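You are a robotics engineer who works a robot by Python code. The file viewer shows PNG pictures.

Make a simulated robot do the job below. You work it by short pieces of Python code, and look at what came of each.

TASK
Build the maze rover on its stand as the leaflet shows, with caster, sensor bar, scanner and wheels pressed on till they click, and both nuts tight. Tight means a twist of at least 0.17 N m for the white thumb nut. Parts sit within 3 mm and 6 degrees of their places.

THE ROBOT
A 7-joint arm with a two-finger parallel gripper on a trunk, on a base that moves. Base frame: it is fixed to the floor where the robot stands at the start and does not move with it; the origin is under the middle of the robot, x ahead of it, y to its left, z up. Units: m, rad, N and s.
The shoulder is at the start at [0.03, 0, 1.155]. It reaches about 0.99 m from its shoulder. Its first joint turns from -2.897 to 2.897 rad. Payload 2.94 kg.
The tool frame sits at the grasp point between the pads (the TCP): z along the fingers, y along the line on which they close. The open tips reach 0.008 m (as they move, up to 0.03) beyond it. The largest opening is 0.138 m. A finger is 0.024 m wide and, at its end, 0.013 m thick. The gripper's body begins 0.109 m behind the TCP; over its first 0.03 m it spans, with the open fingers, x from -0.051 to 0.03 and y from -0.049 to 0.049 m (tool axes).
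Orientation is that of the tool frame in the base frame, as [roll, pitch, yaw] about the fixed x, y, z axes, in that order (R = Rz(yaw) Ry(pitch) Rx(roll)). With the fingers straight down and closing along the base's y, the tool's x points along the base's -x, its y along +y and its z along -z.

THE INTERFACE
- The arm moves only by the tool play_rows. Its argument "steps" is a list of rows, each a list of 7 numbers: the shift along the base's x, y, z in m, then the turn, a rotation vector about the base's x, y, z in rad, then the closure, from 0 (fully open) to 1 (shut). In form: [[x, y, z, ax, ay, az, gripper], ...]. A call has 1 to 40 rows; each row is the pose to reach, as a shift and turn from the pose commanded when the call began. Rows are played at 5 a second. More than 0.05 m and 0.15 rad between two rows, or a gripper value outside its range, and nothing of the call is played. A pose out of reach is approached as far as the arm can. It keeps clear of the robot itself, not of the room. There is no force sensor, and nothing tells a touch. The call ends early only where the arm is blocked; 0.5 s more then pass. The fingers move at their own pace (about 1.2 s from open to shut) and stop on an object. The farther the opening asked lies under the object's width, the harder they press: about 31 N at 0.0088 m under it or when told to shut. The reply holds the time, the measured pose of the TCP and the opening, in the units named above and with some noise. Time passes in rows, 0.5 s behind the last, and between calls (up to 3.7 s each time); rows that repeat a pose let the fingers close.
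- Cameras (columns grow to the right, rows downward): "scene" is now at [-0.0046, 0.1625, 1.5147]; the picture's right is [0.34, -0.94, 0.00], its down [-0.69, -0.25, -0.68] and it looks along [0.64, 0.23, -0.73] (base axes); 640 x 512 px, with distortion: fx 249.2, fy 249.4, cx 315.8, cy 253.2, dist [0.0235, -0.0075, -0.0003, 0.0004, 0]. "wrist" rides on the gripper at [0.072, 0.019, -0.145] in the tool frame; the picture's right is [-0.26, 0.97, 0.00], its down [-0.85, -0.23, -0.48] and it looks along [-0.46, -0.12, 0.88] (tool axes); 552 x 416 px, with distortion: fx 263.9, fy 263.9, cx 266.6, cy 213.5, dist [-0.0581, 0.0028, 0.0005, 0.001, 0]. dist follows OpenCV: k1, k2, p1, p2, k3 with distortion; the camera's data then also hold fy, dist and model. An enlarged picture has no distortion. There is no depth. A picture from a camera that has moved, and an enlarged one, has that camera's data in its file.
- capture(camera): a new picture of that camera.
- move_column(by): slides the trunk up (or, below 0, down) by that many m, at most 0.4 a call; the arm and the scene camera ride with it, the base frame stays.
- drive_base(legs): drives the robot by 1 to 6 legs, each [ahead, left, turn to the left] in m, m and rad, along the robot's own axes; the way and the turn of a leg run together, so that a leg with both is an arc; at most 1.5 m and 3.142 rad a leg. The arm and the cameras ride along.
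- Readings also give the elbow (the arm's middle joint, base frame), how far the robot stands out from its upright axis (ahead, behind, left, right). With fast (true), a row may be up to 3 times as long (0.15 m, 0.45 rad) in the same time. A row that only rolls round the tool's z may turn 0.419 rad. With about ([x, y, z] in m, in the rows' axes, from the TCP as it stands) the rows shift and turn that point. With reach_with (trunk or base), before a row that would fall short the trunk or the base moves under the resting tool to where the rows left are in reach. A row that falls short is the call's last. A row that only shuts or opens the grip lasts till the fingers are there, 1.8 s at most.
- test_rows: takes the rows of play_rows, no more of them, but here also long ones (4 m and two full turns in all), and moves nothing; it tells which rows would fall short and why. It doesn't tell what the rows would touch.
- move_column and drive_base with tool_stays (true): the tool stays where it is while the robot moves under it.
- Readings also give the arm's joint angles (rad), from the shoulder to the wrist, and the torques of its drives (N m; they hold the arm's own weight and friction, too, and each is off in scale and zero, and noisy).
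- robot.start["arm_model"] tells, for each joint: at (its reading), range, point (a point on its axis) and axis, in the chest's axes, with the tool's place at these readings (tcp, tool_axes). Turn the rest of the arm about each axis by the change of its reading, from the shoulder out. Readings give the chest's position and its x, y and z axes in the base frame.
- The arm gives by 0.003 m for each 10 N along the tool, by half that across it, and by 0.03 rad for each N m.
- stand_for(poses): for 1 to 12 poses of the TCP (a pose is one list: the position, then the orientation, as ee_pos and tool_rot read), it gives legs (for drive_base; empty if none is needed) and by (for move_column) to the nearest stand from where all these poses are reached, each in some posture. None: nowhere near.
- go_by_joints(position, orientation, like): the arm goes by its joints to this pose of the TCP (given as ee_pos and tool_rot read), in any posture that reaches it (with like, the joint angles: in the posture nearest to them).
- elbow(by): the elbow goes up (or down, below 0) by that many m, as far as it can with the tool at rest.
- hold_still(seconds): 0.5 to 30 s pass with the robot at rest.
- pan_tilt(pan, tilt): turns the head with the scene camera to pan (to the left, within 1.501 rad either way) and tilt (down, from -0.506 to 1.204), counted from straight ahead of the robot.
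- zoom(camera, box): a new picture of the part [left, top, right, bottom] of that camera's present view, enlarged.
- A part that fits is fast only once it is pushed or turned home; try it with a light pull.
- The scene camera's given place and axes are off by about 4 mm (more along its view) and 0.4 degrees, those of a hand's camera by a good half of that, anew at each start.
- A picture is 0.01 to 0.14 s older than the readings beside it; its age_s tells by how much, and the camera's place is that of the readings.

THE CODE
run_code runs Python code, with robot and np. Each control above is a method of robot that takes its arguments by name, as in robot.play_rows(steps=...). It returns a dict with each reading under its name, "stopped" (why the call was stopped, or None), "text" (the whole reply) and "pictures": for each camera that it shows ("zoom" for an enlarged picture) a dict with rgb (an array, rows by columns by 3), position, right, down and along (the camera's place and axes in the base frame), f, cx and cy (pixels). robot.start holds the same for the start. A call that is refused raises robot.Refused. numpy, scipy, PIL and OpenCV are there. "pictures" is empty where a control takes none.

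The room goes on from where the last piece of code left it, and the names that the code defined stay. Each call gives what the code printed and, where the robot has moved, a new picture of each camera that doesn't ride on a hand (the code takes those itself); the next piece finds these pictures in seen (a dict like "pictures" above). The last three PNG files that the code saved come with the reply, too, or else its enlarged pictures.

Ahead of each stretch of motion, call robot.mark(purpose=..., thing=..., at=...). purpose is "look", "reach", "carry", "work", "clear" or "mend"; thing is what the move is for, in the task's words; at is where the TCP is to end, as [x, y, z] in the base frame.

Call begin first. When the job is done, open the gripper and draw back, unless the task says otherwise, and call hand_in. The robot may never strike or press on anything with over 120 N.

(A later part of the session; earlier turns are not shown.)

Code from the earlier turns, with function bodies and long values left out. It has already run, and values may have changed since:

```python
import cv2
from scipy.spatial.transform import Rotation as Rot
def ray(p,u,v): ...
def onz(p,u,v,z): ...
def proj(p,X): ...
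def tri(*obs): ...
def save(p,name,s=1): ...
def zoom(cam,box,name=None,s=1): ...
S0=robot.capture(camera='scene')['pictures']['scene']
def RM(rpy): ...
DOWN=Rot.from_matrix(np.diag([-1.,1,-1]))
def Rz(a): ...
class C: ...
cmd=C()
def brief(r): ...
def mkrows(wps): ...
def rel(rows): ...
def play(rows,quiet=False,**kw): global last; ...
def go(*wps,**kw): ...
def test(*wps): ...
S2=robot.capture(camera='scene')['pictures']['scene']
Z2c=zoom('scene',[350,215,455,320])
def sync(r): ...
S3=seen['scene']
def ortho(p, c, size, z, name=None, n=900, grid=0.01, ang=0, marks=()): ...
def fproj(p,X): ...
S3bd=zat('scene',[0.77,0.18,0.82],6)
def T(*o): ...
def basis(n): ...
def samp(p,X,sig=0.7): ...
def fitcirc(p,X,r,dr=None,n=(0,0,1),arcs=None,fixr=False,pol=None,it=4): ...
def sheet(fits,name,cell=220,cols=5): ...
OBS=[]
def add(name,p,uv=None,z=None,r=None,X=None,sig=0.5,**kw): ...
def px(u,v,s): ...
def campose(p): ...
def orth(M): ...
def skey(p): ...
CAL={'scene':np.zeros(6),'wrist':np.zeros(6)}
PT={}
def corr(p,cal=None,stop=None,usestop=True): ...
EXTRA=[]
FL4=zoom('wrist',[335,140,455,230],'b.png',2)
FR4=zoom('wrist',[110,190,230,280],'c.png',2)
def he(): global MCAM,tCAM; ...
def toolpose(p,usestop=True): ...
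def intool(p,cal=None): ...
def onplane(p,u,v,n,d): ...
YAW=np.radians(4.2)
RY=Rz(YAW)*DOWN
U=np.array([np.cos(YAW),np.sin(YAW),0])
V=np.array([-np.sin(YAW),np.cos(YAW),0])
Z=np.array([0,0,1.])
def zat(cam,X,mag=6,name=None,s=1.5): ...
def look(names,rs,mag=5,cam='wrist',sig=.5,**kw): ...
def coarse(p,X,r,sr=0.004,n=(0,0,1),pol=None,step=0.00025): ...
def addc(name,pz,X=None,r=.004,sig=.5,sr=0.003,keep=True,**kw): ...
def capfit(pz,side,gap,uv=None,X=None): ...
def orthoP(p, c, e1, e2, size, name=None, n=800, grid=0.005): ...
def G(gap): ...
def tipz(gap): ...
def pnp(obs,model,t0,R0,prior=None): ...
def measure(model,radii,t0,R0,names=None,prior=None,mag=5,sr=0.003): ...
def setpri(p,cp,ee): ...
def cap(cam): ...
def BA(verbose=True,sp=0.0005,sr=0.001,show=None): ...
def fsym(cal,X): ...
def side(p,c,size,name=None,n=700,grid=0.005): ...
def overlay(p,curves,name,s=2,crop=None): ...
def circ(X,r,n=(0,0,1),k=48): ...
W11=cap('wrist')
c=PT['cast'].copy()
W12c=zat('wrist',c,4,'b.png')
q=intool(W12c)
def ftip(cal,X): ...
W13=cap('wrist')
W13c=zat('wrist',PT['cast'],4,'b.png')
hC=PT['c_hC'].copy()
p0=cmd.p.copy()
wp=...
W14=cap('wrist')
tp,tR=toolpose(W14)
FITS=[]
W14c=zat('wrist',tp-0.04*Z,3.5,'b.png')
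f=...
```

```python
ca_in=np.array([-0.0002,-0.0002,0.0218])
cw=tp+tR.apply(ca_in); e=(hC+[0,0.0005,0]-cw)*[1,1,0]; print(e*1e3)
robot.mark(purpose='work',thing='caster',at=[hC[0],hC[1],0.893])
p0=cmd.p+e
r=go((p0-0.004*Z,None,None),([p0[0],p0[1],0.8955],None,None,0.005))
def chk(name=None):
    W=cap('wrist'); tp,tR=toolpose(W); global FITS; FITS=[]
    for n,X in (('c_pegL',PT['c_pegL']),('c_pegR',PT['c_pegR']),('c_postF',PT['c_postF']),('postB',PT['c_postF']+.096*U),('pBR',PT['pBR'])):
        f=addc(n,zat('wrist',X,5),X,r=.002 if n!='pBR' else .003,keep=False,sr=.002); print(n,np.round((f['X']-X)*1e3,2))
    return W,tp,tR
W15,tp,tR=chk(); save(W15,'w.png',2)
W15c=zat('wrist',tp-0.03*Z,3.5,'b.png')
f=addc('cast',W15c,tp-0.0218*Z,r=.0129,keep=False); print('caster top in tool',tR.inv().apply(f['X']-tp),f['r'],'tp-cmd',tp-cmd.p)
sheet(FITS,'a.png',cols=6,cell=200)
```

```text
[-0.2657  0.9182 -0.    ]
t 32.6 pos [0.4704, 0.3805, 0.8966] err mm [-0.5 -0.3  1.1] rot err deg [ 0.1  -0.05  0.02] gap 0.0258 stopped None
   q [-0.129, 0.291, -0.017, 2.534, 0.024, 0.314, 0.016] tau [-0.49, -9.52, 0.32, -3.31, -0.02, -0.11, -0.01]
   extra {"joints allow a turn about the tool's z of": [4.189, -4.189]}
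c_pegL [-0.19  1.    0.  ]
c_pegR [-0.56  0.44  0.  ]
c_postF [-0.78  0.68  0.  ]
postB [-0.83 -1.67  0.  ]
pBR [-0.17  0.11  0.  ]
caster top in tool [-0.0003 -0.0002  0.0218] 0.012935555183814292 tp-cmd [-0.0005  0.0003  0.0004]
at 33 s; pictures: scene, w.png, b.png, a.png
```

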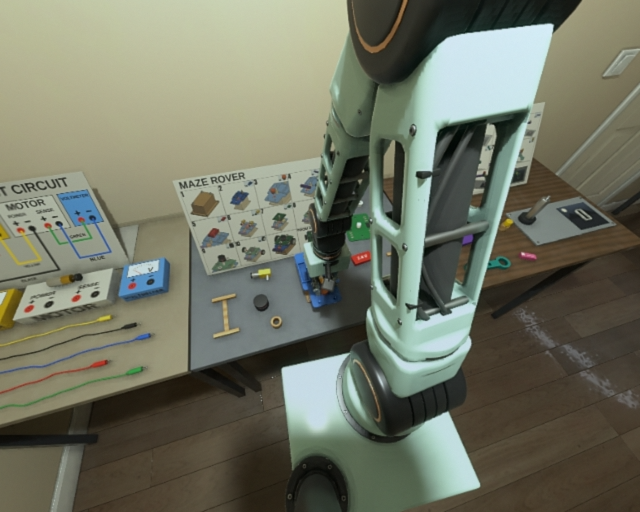

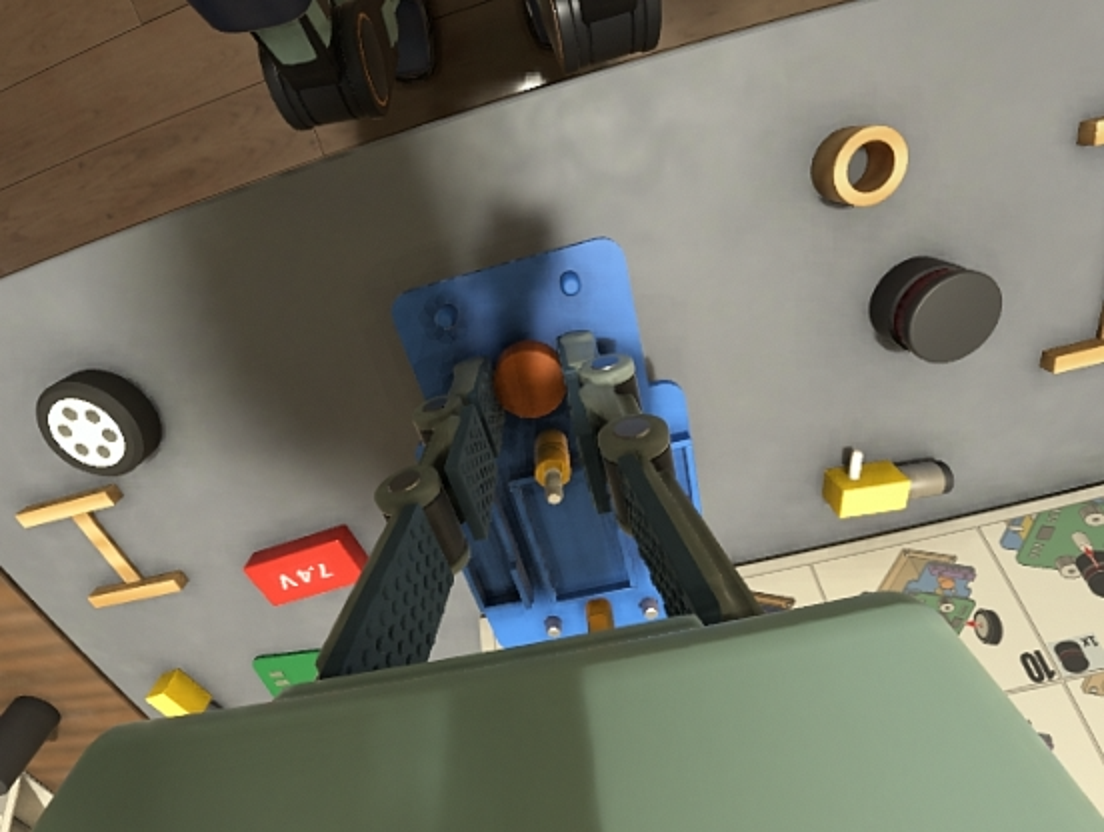

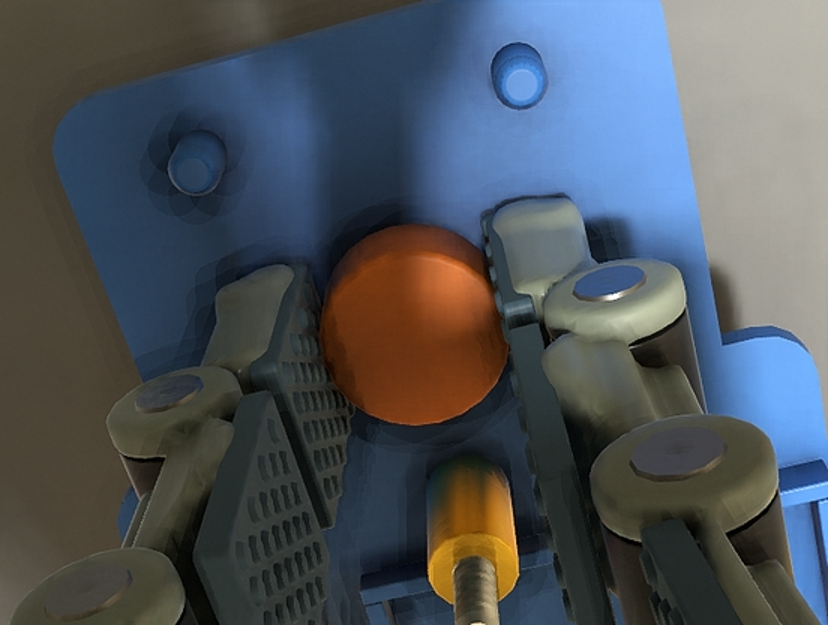

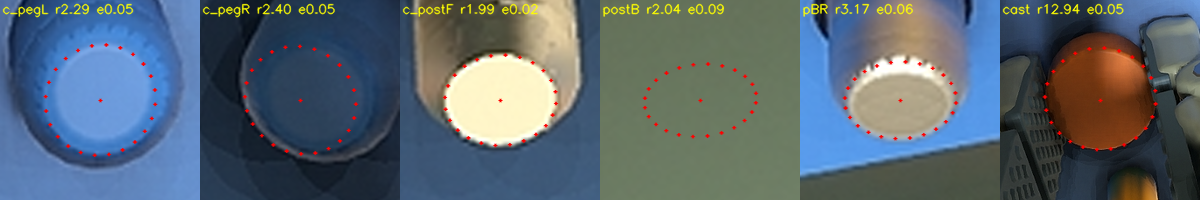

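```python
def snap(pts,mag=5):
    W=cap('wrist'); out=[]
    for X in pts:
        pz=zat('wrist',X,mag); out.append((np.array(X),pz))
    return W,out
def patch(q,X,half,n=81,nrm=(0,0,1)):
    a,b,_=basis(nrm); s=np.linspace(-half,half,n)
    return samp(q,np.array(X)+s[:,None,None]*a+s[None,:,None]*b).mean(2).astype(np.float32),a,b,s[1]-s[0]
def track(A,halves,label='',dof=6):
    # A: earlier snap; returns the camera's true motion relative to these points
    WA,out=A; WB=cap('wrist'); obs=[]; model={}
    for i,((X,pa),h) in enumerate(zip(out,halves)):
        pb=zat('wrist',X,5); qa,qb=corr(pa),corr(pb)
        Ia,a,b,st=patch(qa,X,h); m=int(0.004/st); Ib=patch(qb,X,h+m*st,81+2*m)[0]
        hp=lambda I:I-cv2.GaussianBlur(I,(0,0),10)
        cc=cv2.matchTemplate(hp(Ib),hp(Ia),cv2.TM_CCOEFF_NORMED); j,k_=np.unravel_index(cc.argmax(),cc.shape)
        j=np.clip(j,1,2*m-1);k_=np.clip(k_,1,2*m-1); sub=lambda y0,y1,y2:0.5*(y0-y2)/(y0-2*y1+y2)
        d=(j-m+sub(*cc[j-1:j+2,k_]))*st*a+(k_-m+sub(*cc[j,k_-1:k_+2]))*st*b
        if cc.max()>0.6: model[i]=X; obs.append((i,qb,fproj(qb,X+d)[0]))
    tA,RA=toolpose(WA); tB,RB=toolpose(WB)
    t,R=pnp(obs,{i:X-tB for i,X in model.items()},tB,Rot.identity(),prior=[.01]*3+[.01 if dof==6 else 1e-5]*3)
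    tBt=tB+R.inv().apply(tB-t)
    print(label,len(obs),'pts: tool moved mm',np.round((tBt-tA)*1e3,2),'deg',np.round(np.degrees((R.inv()*RB*RA.inv()).as_rotvec()),2))
    return tBt,R.inv()*RB
chp=[PT['c_pegL'],PT['c_pegR'],PT['c_postF'],PT['c_pegR']-.008*U-.017*V-.0087*Z,PT['c_pegL']-.008*U+.017*V-.0087*Z,PT['c_postF']+.083*U-.018*V-.034*Z]
chh=[.004,.004,.003,.006,.006,.005]
PT['cup']=PT['cast']-0.012*Z; scn=onz(corr(W15),*px(946,318,2),0.829); bat=onz(corr(W15),*px(305,575,2),0.814)
tbp=[PT['wh1'],PT['cup'],scn,bat]; tbh=[.02,.016,.022,.015]
A1=snap(chp); A2=snap(tbp); tau0=np.array(last['joint torques'])
p0=cmd.p.copy()
r=go((p0-0.0035*Z,None,None,0.002))
track(A1,chh,'chassis'); track(A2,tbh,'table')
W16c=zat('wrist',tp-0.03*Z,3.5,'b.png'); tp,tR=toolpose(W16c)
f=addc('cast',W16c,tp-0.0218*Z,r=.0129,keep=False); print('caster top in tool',tR.inv().apply(f['X']-tp),f['r'])
```

```text
t 33.4 pos [0.47, 0.3812, 0.8935] err mm [-0.9  0.4  1.5] rot err deg [ 0.1  -0.16  0.02] gap 0.0258 stopped None
   q [-0.134, 0.298, -0.021, 2.534, 0.023, 0.307, 0.021] tau [-0.79, -8.33, 0.07, -2.78, 0.03, -0.27, -0.08]
   extra {"joints allow a turn about the tool's z of": [4.189, -4.189]}
pnp rms px 0.1
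chassis 6 pts: tool moved mm [ 0.26 -0.11 -1.56] deg [-0.05  0.11  0.06]
pnp rms px 0.04
table 4 pts: tool moved mm [ 0.18  0.38 -1.74] deg [-0.11 -0.07 -0.06]
caster top in tool [-0.0003 -0.0002  0.0218] 0.012911983376878298
at 33 s; pictures: scene, b.png
```

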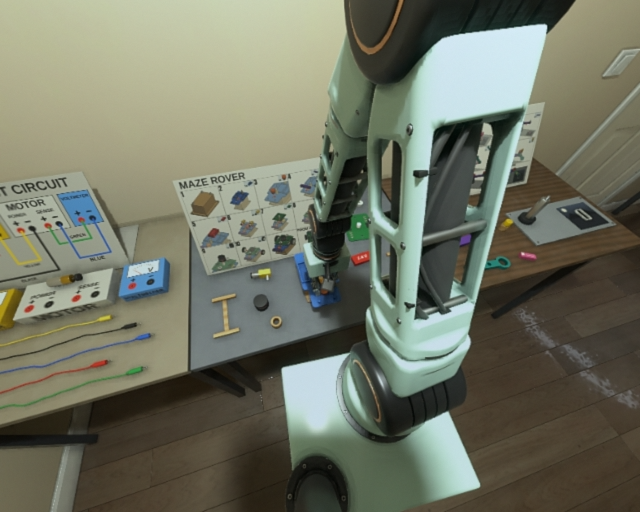

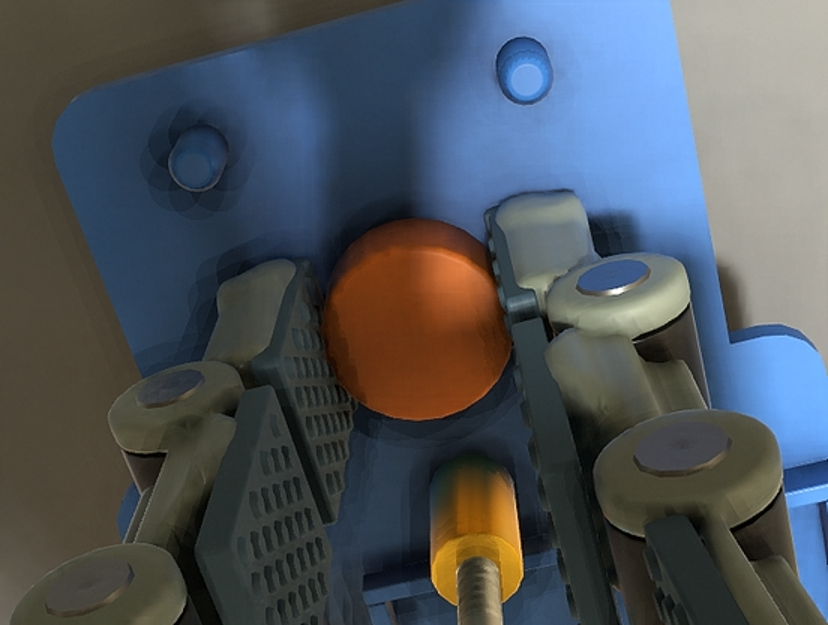

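```python
r=go((p0-0.008*Z,None,None,0.002))
track(A1,chh,'chassis'); track(A2,tbh,'table')
W17c=zat('wrist',tp-0.03*Z,3.5,'b.png'); tp,tR=toolpose(W17c)
f=addc('cast',W17c,tp-0.0218*Z,r=.0129,keep=False); print('caster top in tool',tR.inv().apply(f['X']-tp),f['r'])
```

```text
t 34.2 pos [0.4696, 0.3812, 0.8932] err mm [-1.3  0.4  5.7] rot err deg [ 0.18 -0.45  0.02] gap 0.0258 stopped None
   q [-0.133, 0.304, -0.019, 2.538, 0.023, 0.295, 0.019] tau [-0.39, -5.57, -0.84, -2.88, -0.13, -0.66, -0.03]
   extra {"joints allow a turn about the tool's z of": [4.189, -4.189]}
pnp rms px 0.58
chassis 5 pts: tool moved mm [ 1.66  0.03 -1.1 ] deg [-0.28  2.92  0.18]
pnp rms px 0.1
table 4 pts: tool moved mm [-0.31  0.41 -3.18] deg [-0.11 -0.31 -0.02]
caster top in tool [ 0.0002 -0.0002  0.0218] 0.013173874499459216
at 34 s; pictures: scene, b.png
```

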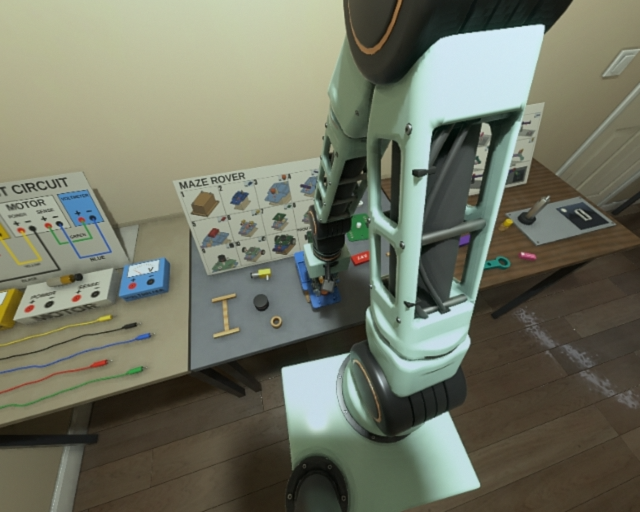

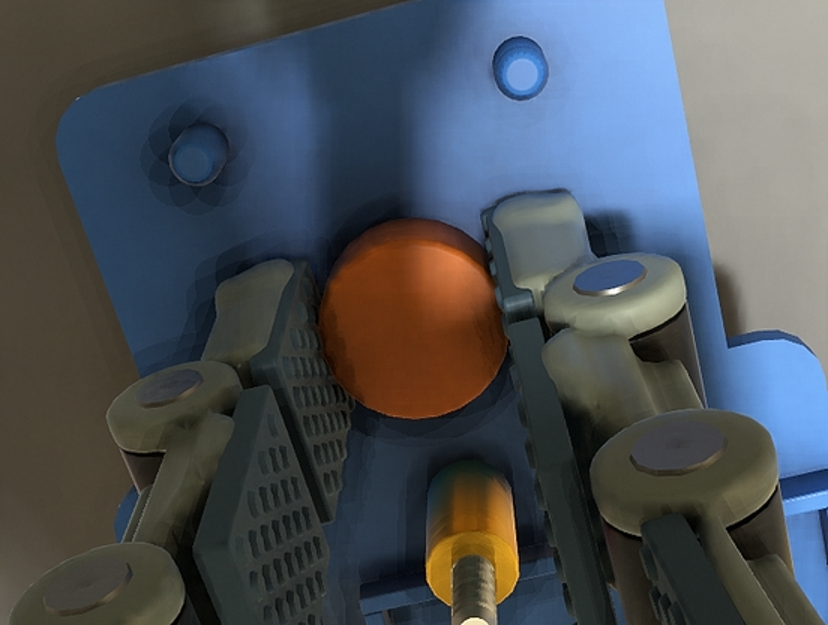

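```python
zs=zat('scene',PT['pBL']-0.03*U,8,'a.png')
r=go((p0-0.0016*Z,None,None,0.0025))
track(A1,chh,'chassis'); track(A2,tbh,'table')
W18c=zat('wrist',tp-0.03*Z,3.5,'b.png'); tp,tR=toolpose(W18c)
zat('wrist',(PT['pBL']+PT['pBR'])/2,5,'c.png');
```

```text
t 35.1 pos [0.4696, 0.3818, 0.8935] err mm [-1.3  1.  -0.4] rot err deg [ 0.2   0.07 -0.04] gap 0.0258 stopped None
   q [-0.131, 0.298, -0.017, 2.534, 0.024, 0.309, 0.017] tau [-0.11, -10.34, 0.07, -3.63, -0.02, 0.07, 0.0]
   extra {"joints allow a turn about the tool's z of": [4.189, -4.189]}
pnp rms px 0.25
chassis 6 pts: tool moved mm [ 1.07 -0.11 -1.6 ] deg [-0.1   1.72  0.05]
pnp rms px 0.11
table 4 pts: tool moved mm [-0.16  0.37 -2.24] deg [-0.08  0.14 -0.  ]
at 35 s; pictures: scene, a.png, b.png, c.png
```

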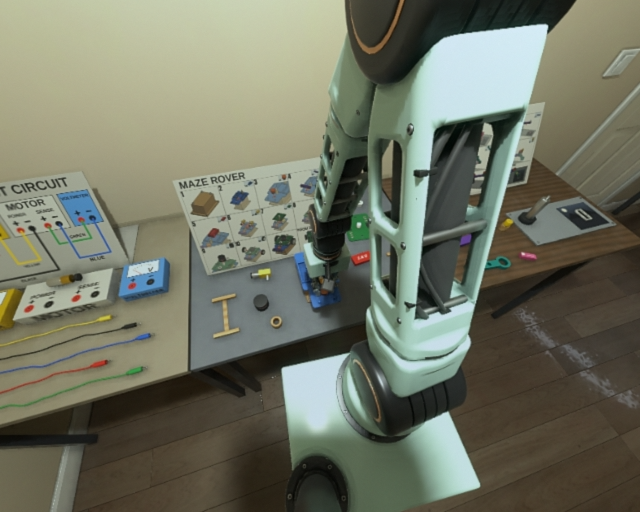

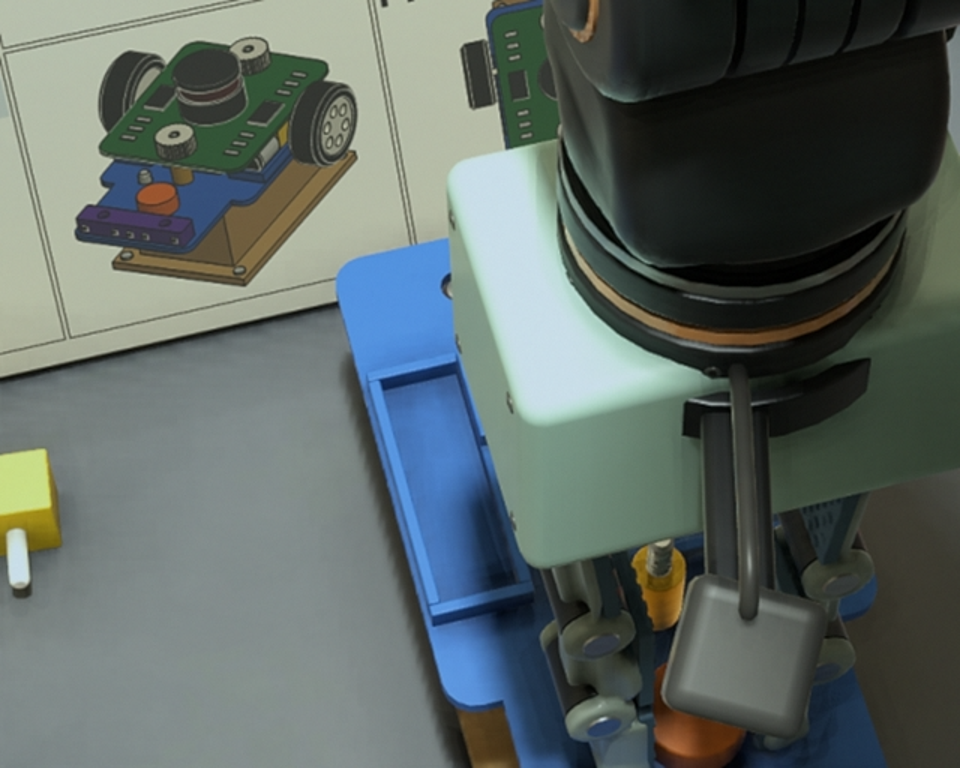

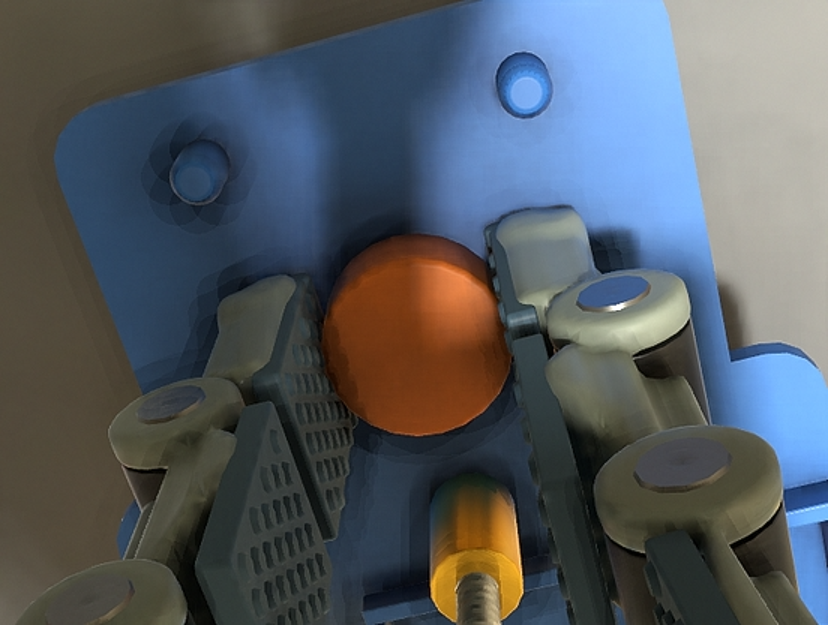

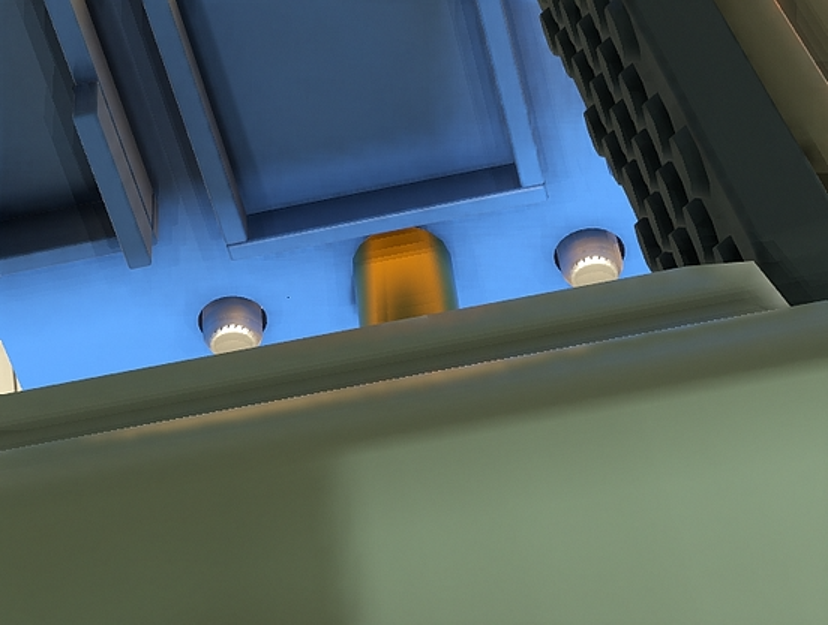

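```python
Rl=Rot.from_rotvec(np.radians(1.5)*V)*cmd.R
pl=p0+0.0008*Z+cmd.R.apply([0,0,.028])-Rl.apply([0,0,.028])
r=go((pl,Rl,None))
track(A1,chh,'chassis'); track(A2,tbh,'table')
```

```text
t 35.8 pos [0.4717, 0.3811, 0.8972] err mm [0.1 0.2 0.9] rot err deg [-0.07 -0.25 -0.04] gap 0.0258 stopped None
   q [-0.136, 0.298, -0.023, 2.513, 0.019, 0.349, 0.023] tau [-0.22, -10.02, 0.09, -4.02, 0.02, 0.05, -0.03]
   extra {"joints allow a turn about the tool's z of": [4.014, -4.189]}
pnp rms px 0.3
chassis 6 pts: tool moved mm [ 0.4  -0.09 -1.71] deg [-0.16  0.27  0.04]
pnp rms px 0.16
table 4 pts: tool moved mm [0.98 0.17 0.89] deg [-0.31  1.23  0.03]
at 36 s; pictures: scene, 277_zoom.png, 278_zoom.png, 279_zoom.png
```

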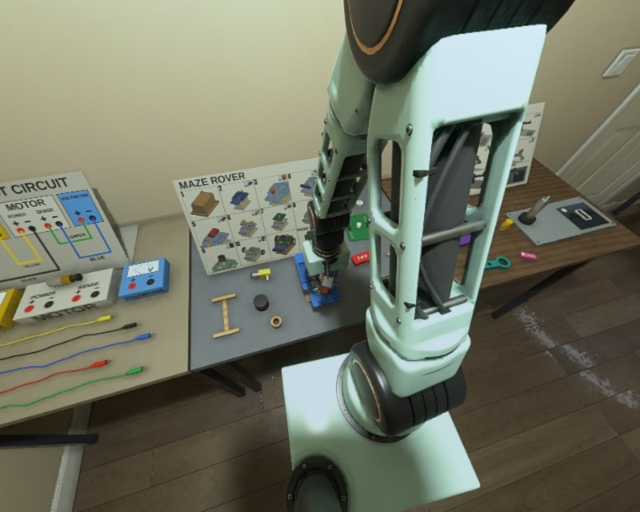

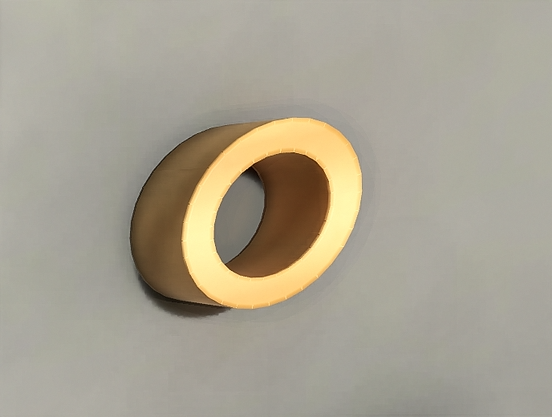

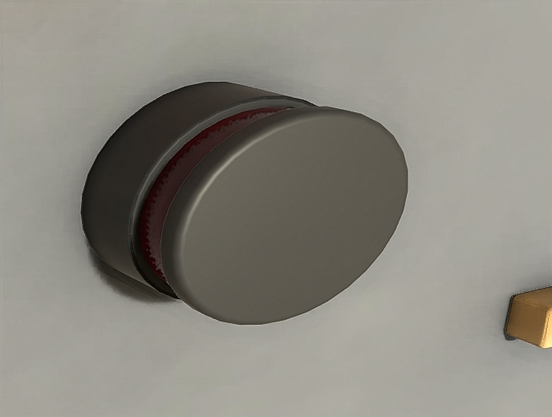

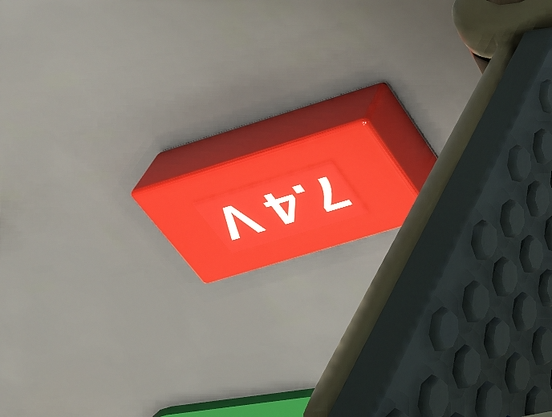

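```python
robot.mark(purpose='clear',thing='caster',at=list(p0+0.06*Z))
r=go((p0-0.0017*Z,RY,None),(None,None,G(0.045)),(p0+0.02*Z,None,G(0.06),0.02),(p0+0.05*Z+0.015*U-0.03*V,None,G(0.085),0.03))
W19=cap('wrist'); save(W19,'w.png',2); FITS=[]
for n,rr in (('c_pegL',.002),('c_pegR',.002),('c_postF',.002),('pBR',.003),('wh1',.0196)):
    f=addc(n,zat('wrist',PT[n],5),r=rr,keep=False,sr=.002); print(n,np.round((f['X']-PT[n])*1e3,2))
X=PT['c_hC']+0.012*Z
f=addc('cap',zat('wrist',X,5,'b.png'),X,r=.0129,keep=False); print('cap',np.round((f['X']-X)*1e3,2),f['r'])
sheet(FITS,'a.png',cols=6,cell=200)
print('table back corner',tri((corr(S3bd),*px(632,62,1.5)),(corr(Z2c),*px(703,45,1.5))), onz(corr(S3bd),*px(180,143,1.5),.798))
print('leaf',tri((corr(S2),258.5,157.5),(corr(S3),172.5,181)),tri((corr(S2),369,174),(corr(S3),321,157)))
```

```text
t 38.0 pos [0.4875, 0.3511, 0.9462] err mm [-0.5 -0.9  0.7] rot err deg [ 0.32 -0.03 -0.04] gap 0.0846 stopped None
   q [-0.051, 0.159, -0.047, 2.464, 0.023, 0.518, -0.089] tau [-0.76, -8.81, -0.26, -5.06, -0.07, -0.07, 0.02]
   extra {"joints allow a turn about the tool's z of": [4.189, -4.014]}
c_pegL [-1.46  1.17  0.  ]
c_pegR [-1.81  1.28  0.  ]
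c_postF [-1.74  0.62  0.  ]
pBR [-1.01 -0.44  0.  ]
wh1 [-1.49 -0.46  0.  ]
cap [-1.57  0.49  0.  ] 0.012826878544002225
table back corner (array([0.9882, 0.0294, 0.7942]), [0.0012, 0.0012]) [0.9669 0.2627 0.798 ]
leaf (array([0.7768, 0.7385, 1.0635]), [0.0004, 0.0004]) (array([0.8014, 0.3223, 1.0674]), [0.0005, 0.0005])
at 38 s; pictures: scene, w.png, b.png, a.png
```

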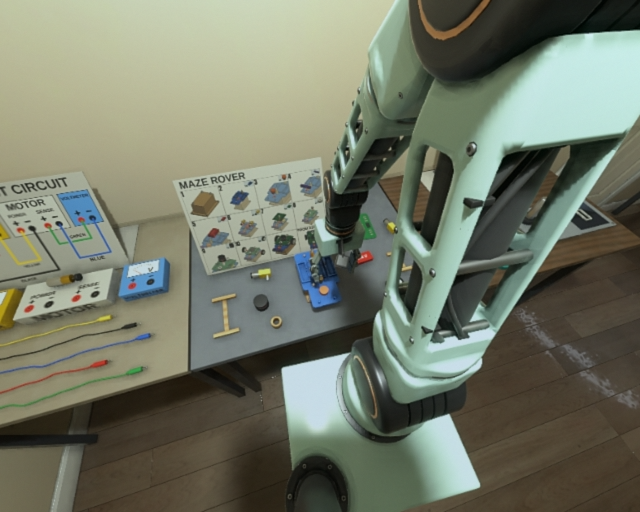

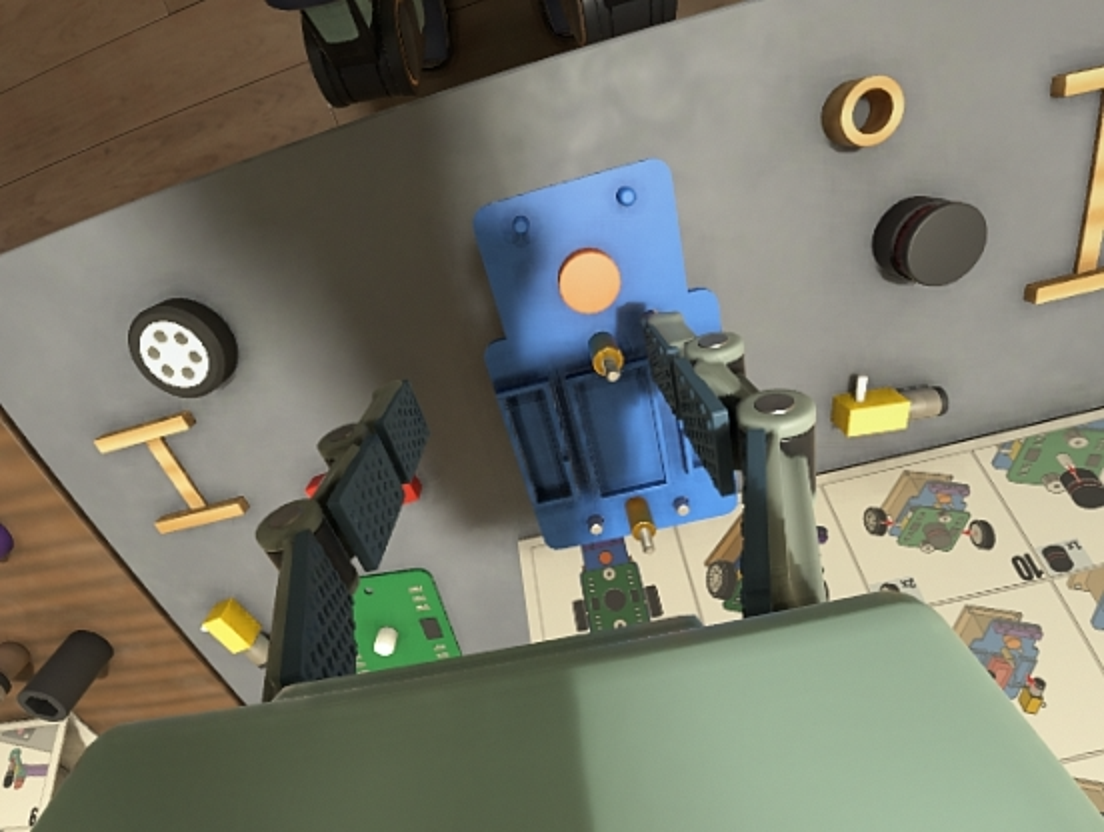

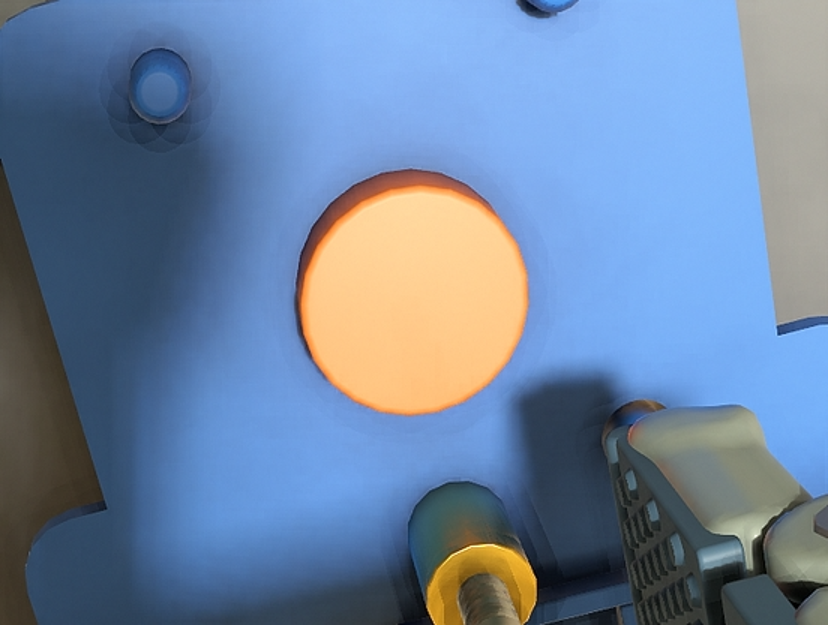

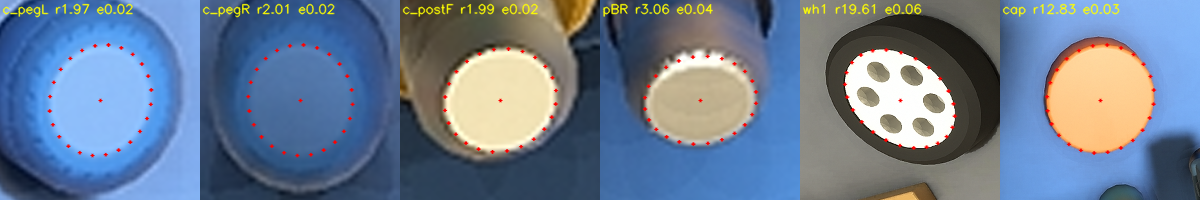

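```python
def TR(yaw,tilt=0,az=0):
    # yaw about z (deg, from the table's direction); fingers leaned by tilt (deg) toward azimuth az
    a=YAW+np.radians(az)
    return Rot.from_rotvec(np.radians(tilt)*np.array([np.sin(a),-np.cos(a),0]))*Rz(YAW+np.radians(yaw))*DOWN
print(TR(90,10).apply([0,0,1]))
wp=[([0.55,0.34,1.06],TR(30,3),G(0.085)),([0.68,0.35,1.135],TR(65,8),None),([0.845,0.37,1.14],TR(90,12),None)]
test(*wp)
```

```text
[ 0.1732  0.0127 -0.9848]
every row is in reach
at 38 s; pictures: scene
```

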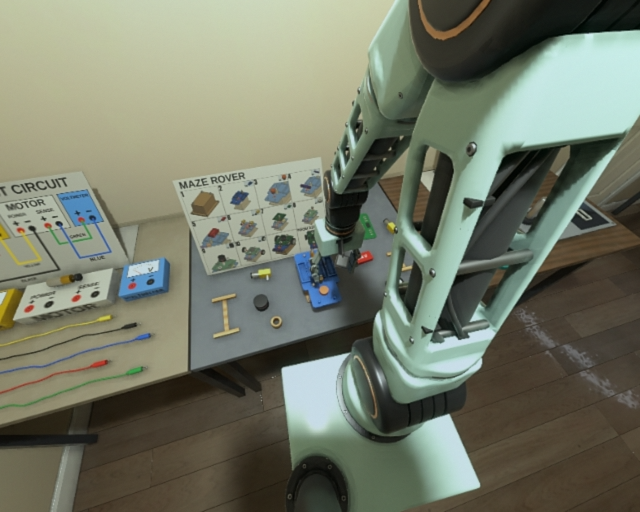

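```python
robot.mark(purpose='look',thing='sensor bar',at=[0.845,0.37,1.14])
r=go(*wp)
W20=cap('wrist'); save(W20,'w.png',2)
```

```text
t 41.1 pos [0.8444, 0.3706, 1.1405] err mm [-0.6  0.6  0.5] rot err deg [-0.15  0.5   0.09] gap 0.0846 stopped None
   q [0.007, 0.649, 0.066, 1.061, -0.037, 1.229, -1.595] tau [-0.32, -20.86, -0.07, -8.26, 0.0, -0.36, 0.09]
   extra {"joints allow a turn about the tool's z of": [5.061, -1.571]}
at 41 s; pictures: scene, w.png
```

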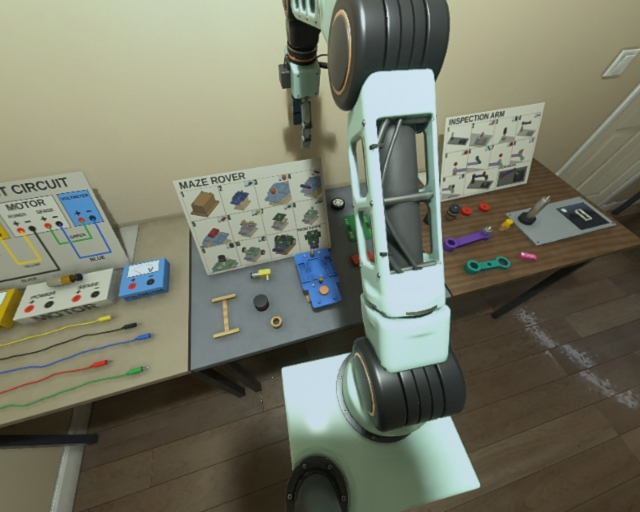

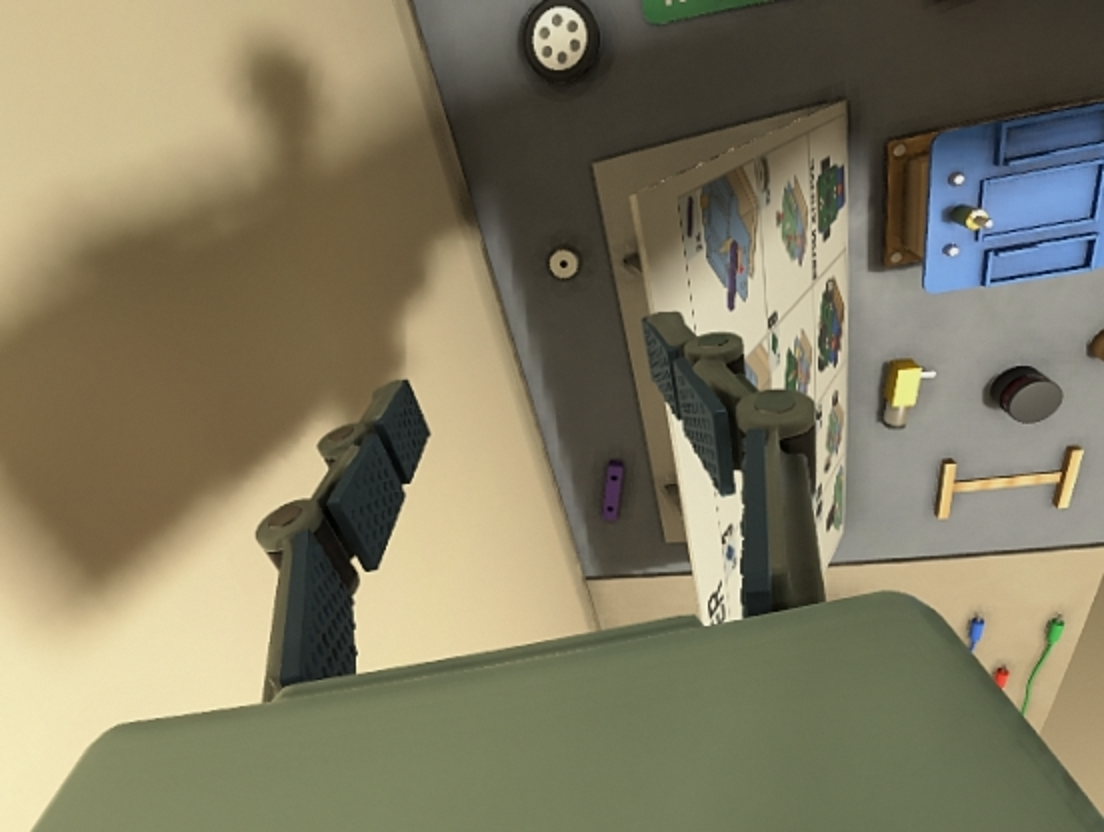

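```python
q=corr(W20)
FITS=[]
look(['wh2'],[.0196],mag=5,sr=.005); look(['pBL','pBR'],[.003,.003],mag=6,sr=.005,sig=1); look(['sBL'],[.0037],mag=6,sr=.005,sig=1)
sheet(FITS,'c.png',cols=4,cell=220)
BA(False,show=['wh2','pBL'])
q=corr(W20)
nut2=onz(q,*px(563,263,2),0.8105); bar=onz(q,*px(613,491,2),0.81); print('nut2',nut2,'bar',bar)
print('table back',onz(q,*px(587,578,2),.798),onz(q,*px(480,225,2),.798),onz(q,*px(412,0,2),.798))
print('foot',onz(q,*px(594,162,2),.80),onz(q,*px(666,541,2),.80))
print('leaf top R',tri((corr(S3),321,157),(corr(S2),369,174),(q,*px(630,195,2))))
W20b=zat('wrist',bar,6,'a.png',2); W20n=zat('wrist',nut2,3,'b.png',2)
```

```text
rms/sig 0.34 bad []
scene mm [-2.01 -1.03 -0.36] deg [-0.098  0.243 -0.214] sd [1.21 1.37 1.65] [0.099 0.087 0.084]
wrist mm [ 0.67  0.51 -3.98] deg [-0.231  0.229 -0.023] sd [0.31 0.46 1.31] [0.091 0.075 0.068]
   pBL [0.6017 0.4145 0.8687] [0.54 0.34 1.34]
   wh2 [0.8613 0.2347 0.82  ] [0.78 0.64 1.67]
nut2 [0.888  0.3995 0.8105] bar [0.8734 0.6555 0.81  ]
table back [0.925 0.805 0.798] [0.9603 0.357  0.798 ] [0.974 0.18  0.798]
foot [0.8504 0.323  0.8   ] [0.8207 0.7403 0.8   ]
leaf top R (array([0.8105, 0.3217, 1.0624]), [0.0015, 0.0019, 0.0007])
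at 41 s; pictures: c.png, a.png, b.png
```

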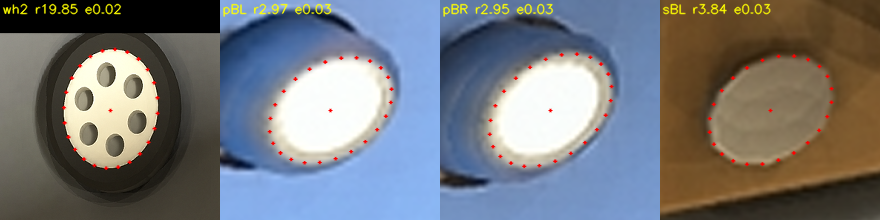

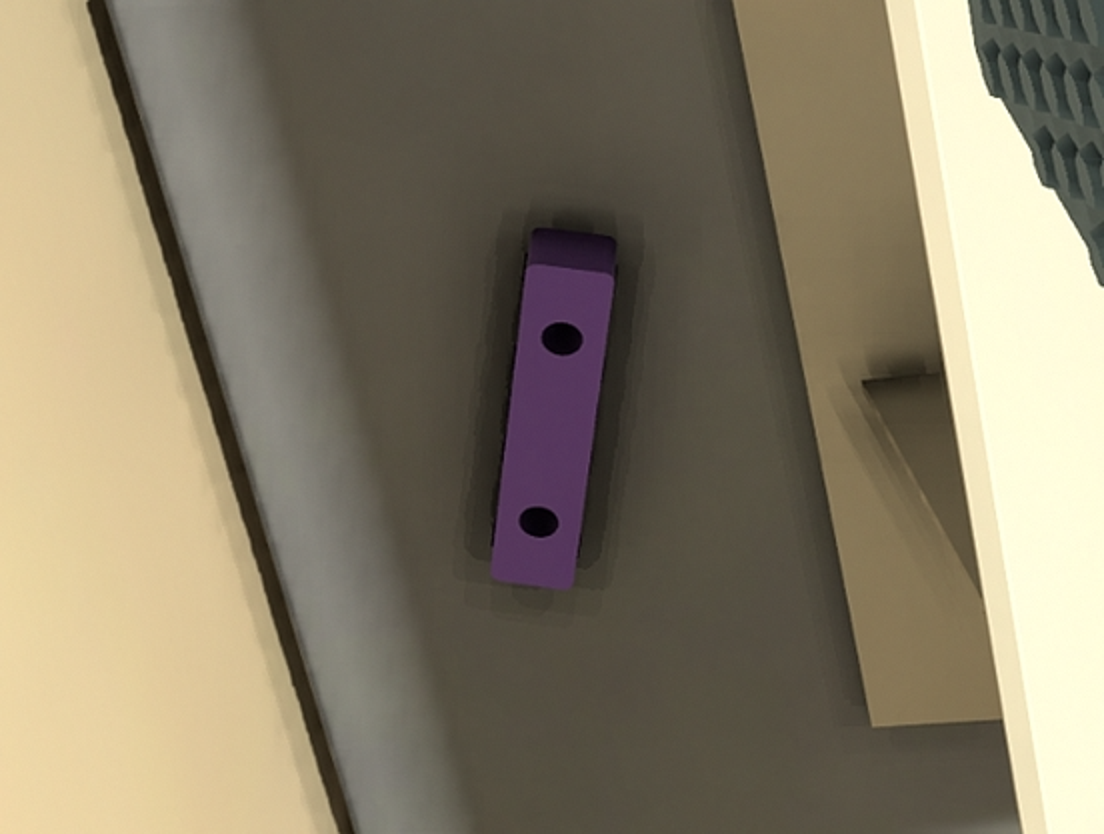

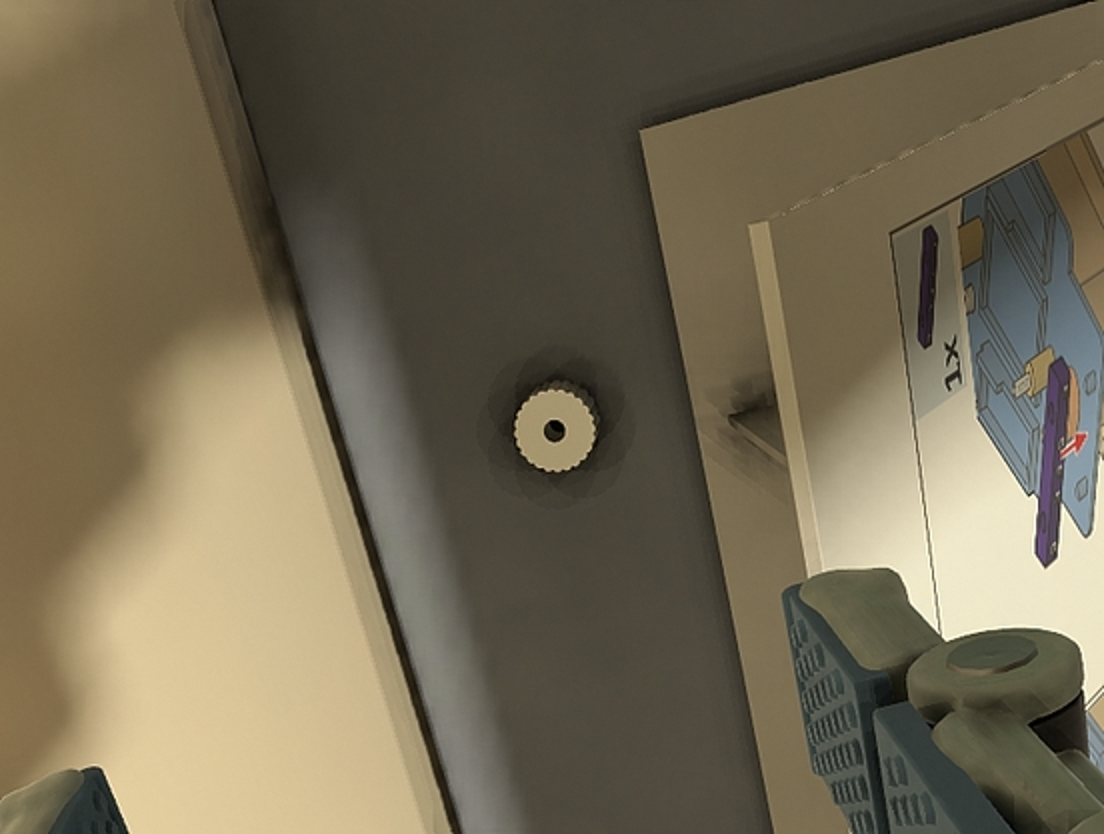

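```python
S20=cap('scene')
Sa=zoom('scene',[520,130,640,260],'a.png',1.5); Sa['cam']='scene'
Sb=zoom('scene',[220,0,400,170],'b.png',2); Sb['cam']='scene'
q=corr(W20b)
h1=onz(q,*px(562,338,2),.810); h2=onz(q,*px(538,521,2),.810); print(h1,h2,np.linalg.norm(h1-h2),np.degrees(np.arctan2(*(h2-h1)[1::-1])))
for uv in [(527,264),(613,273),(492,581),(574,590)]: print(onz(q,*px(*uv,2),.810))
for uv in [(531,229),(616,237)]: print(onz(q,*px(*uv,2),.798))
save(S0,'c.png',2)
```

```text
[0.8696 0.6385 0.81  ] [0.8791 0.6815 0.81  ] 0.04399187080101293 77.53380316269539
[0.874  0.6216 0.81  ]
[0.8588 0.6245 0.81  ]
[0.8898 0.6961 0.81  ]
[0.8742 0.6988 0.81  ]
[0.8742 0.6221 0.798 ]
[0.8589 0.6248 0.798 ]
at 41 s; pictures: a.png, b.png, c.png
```

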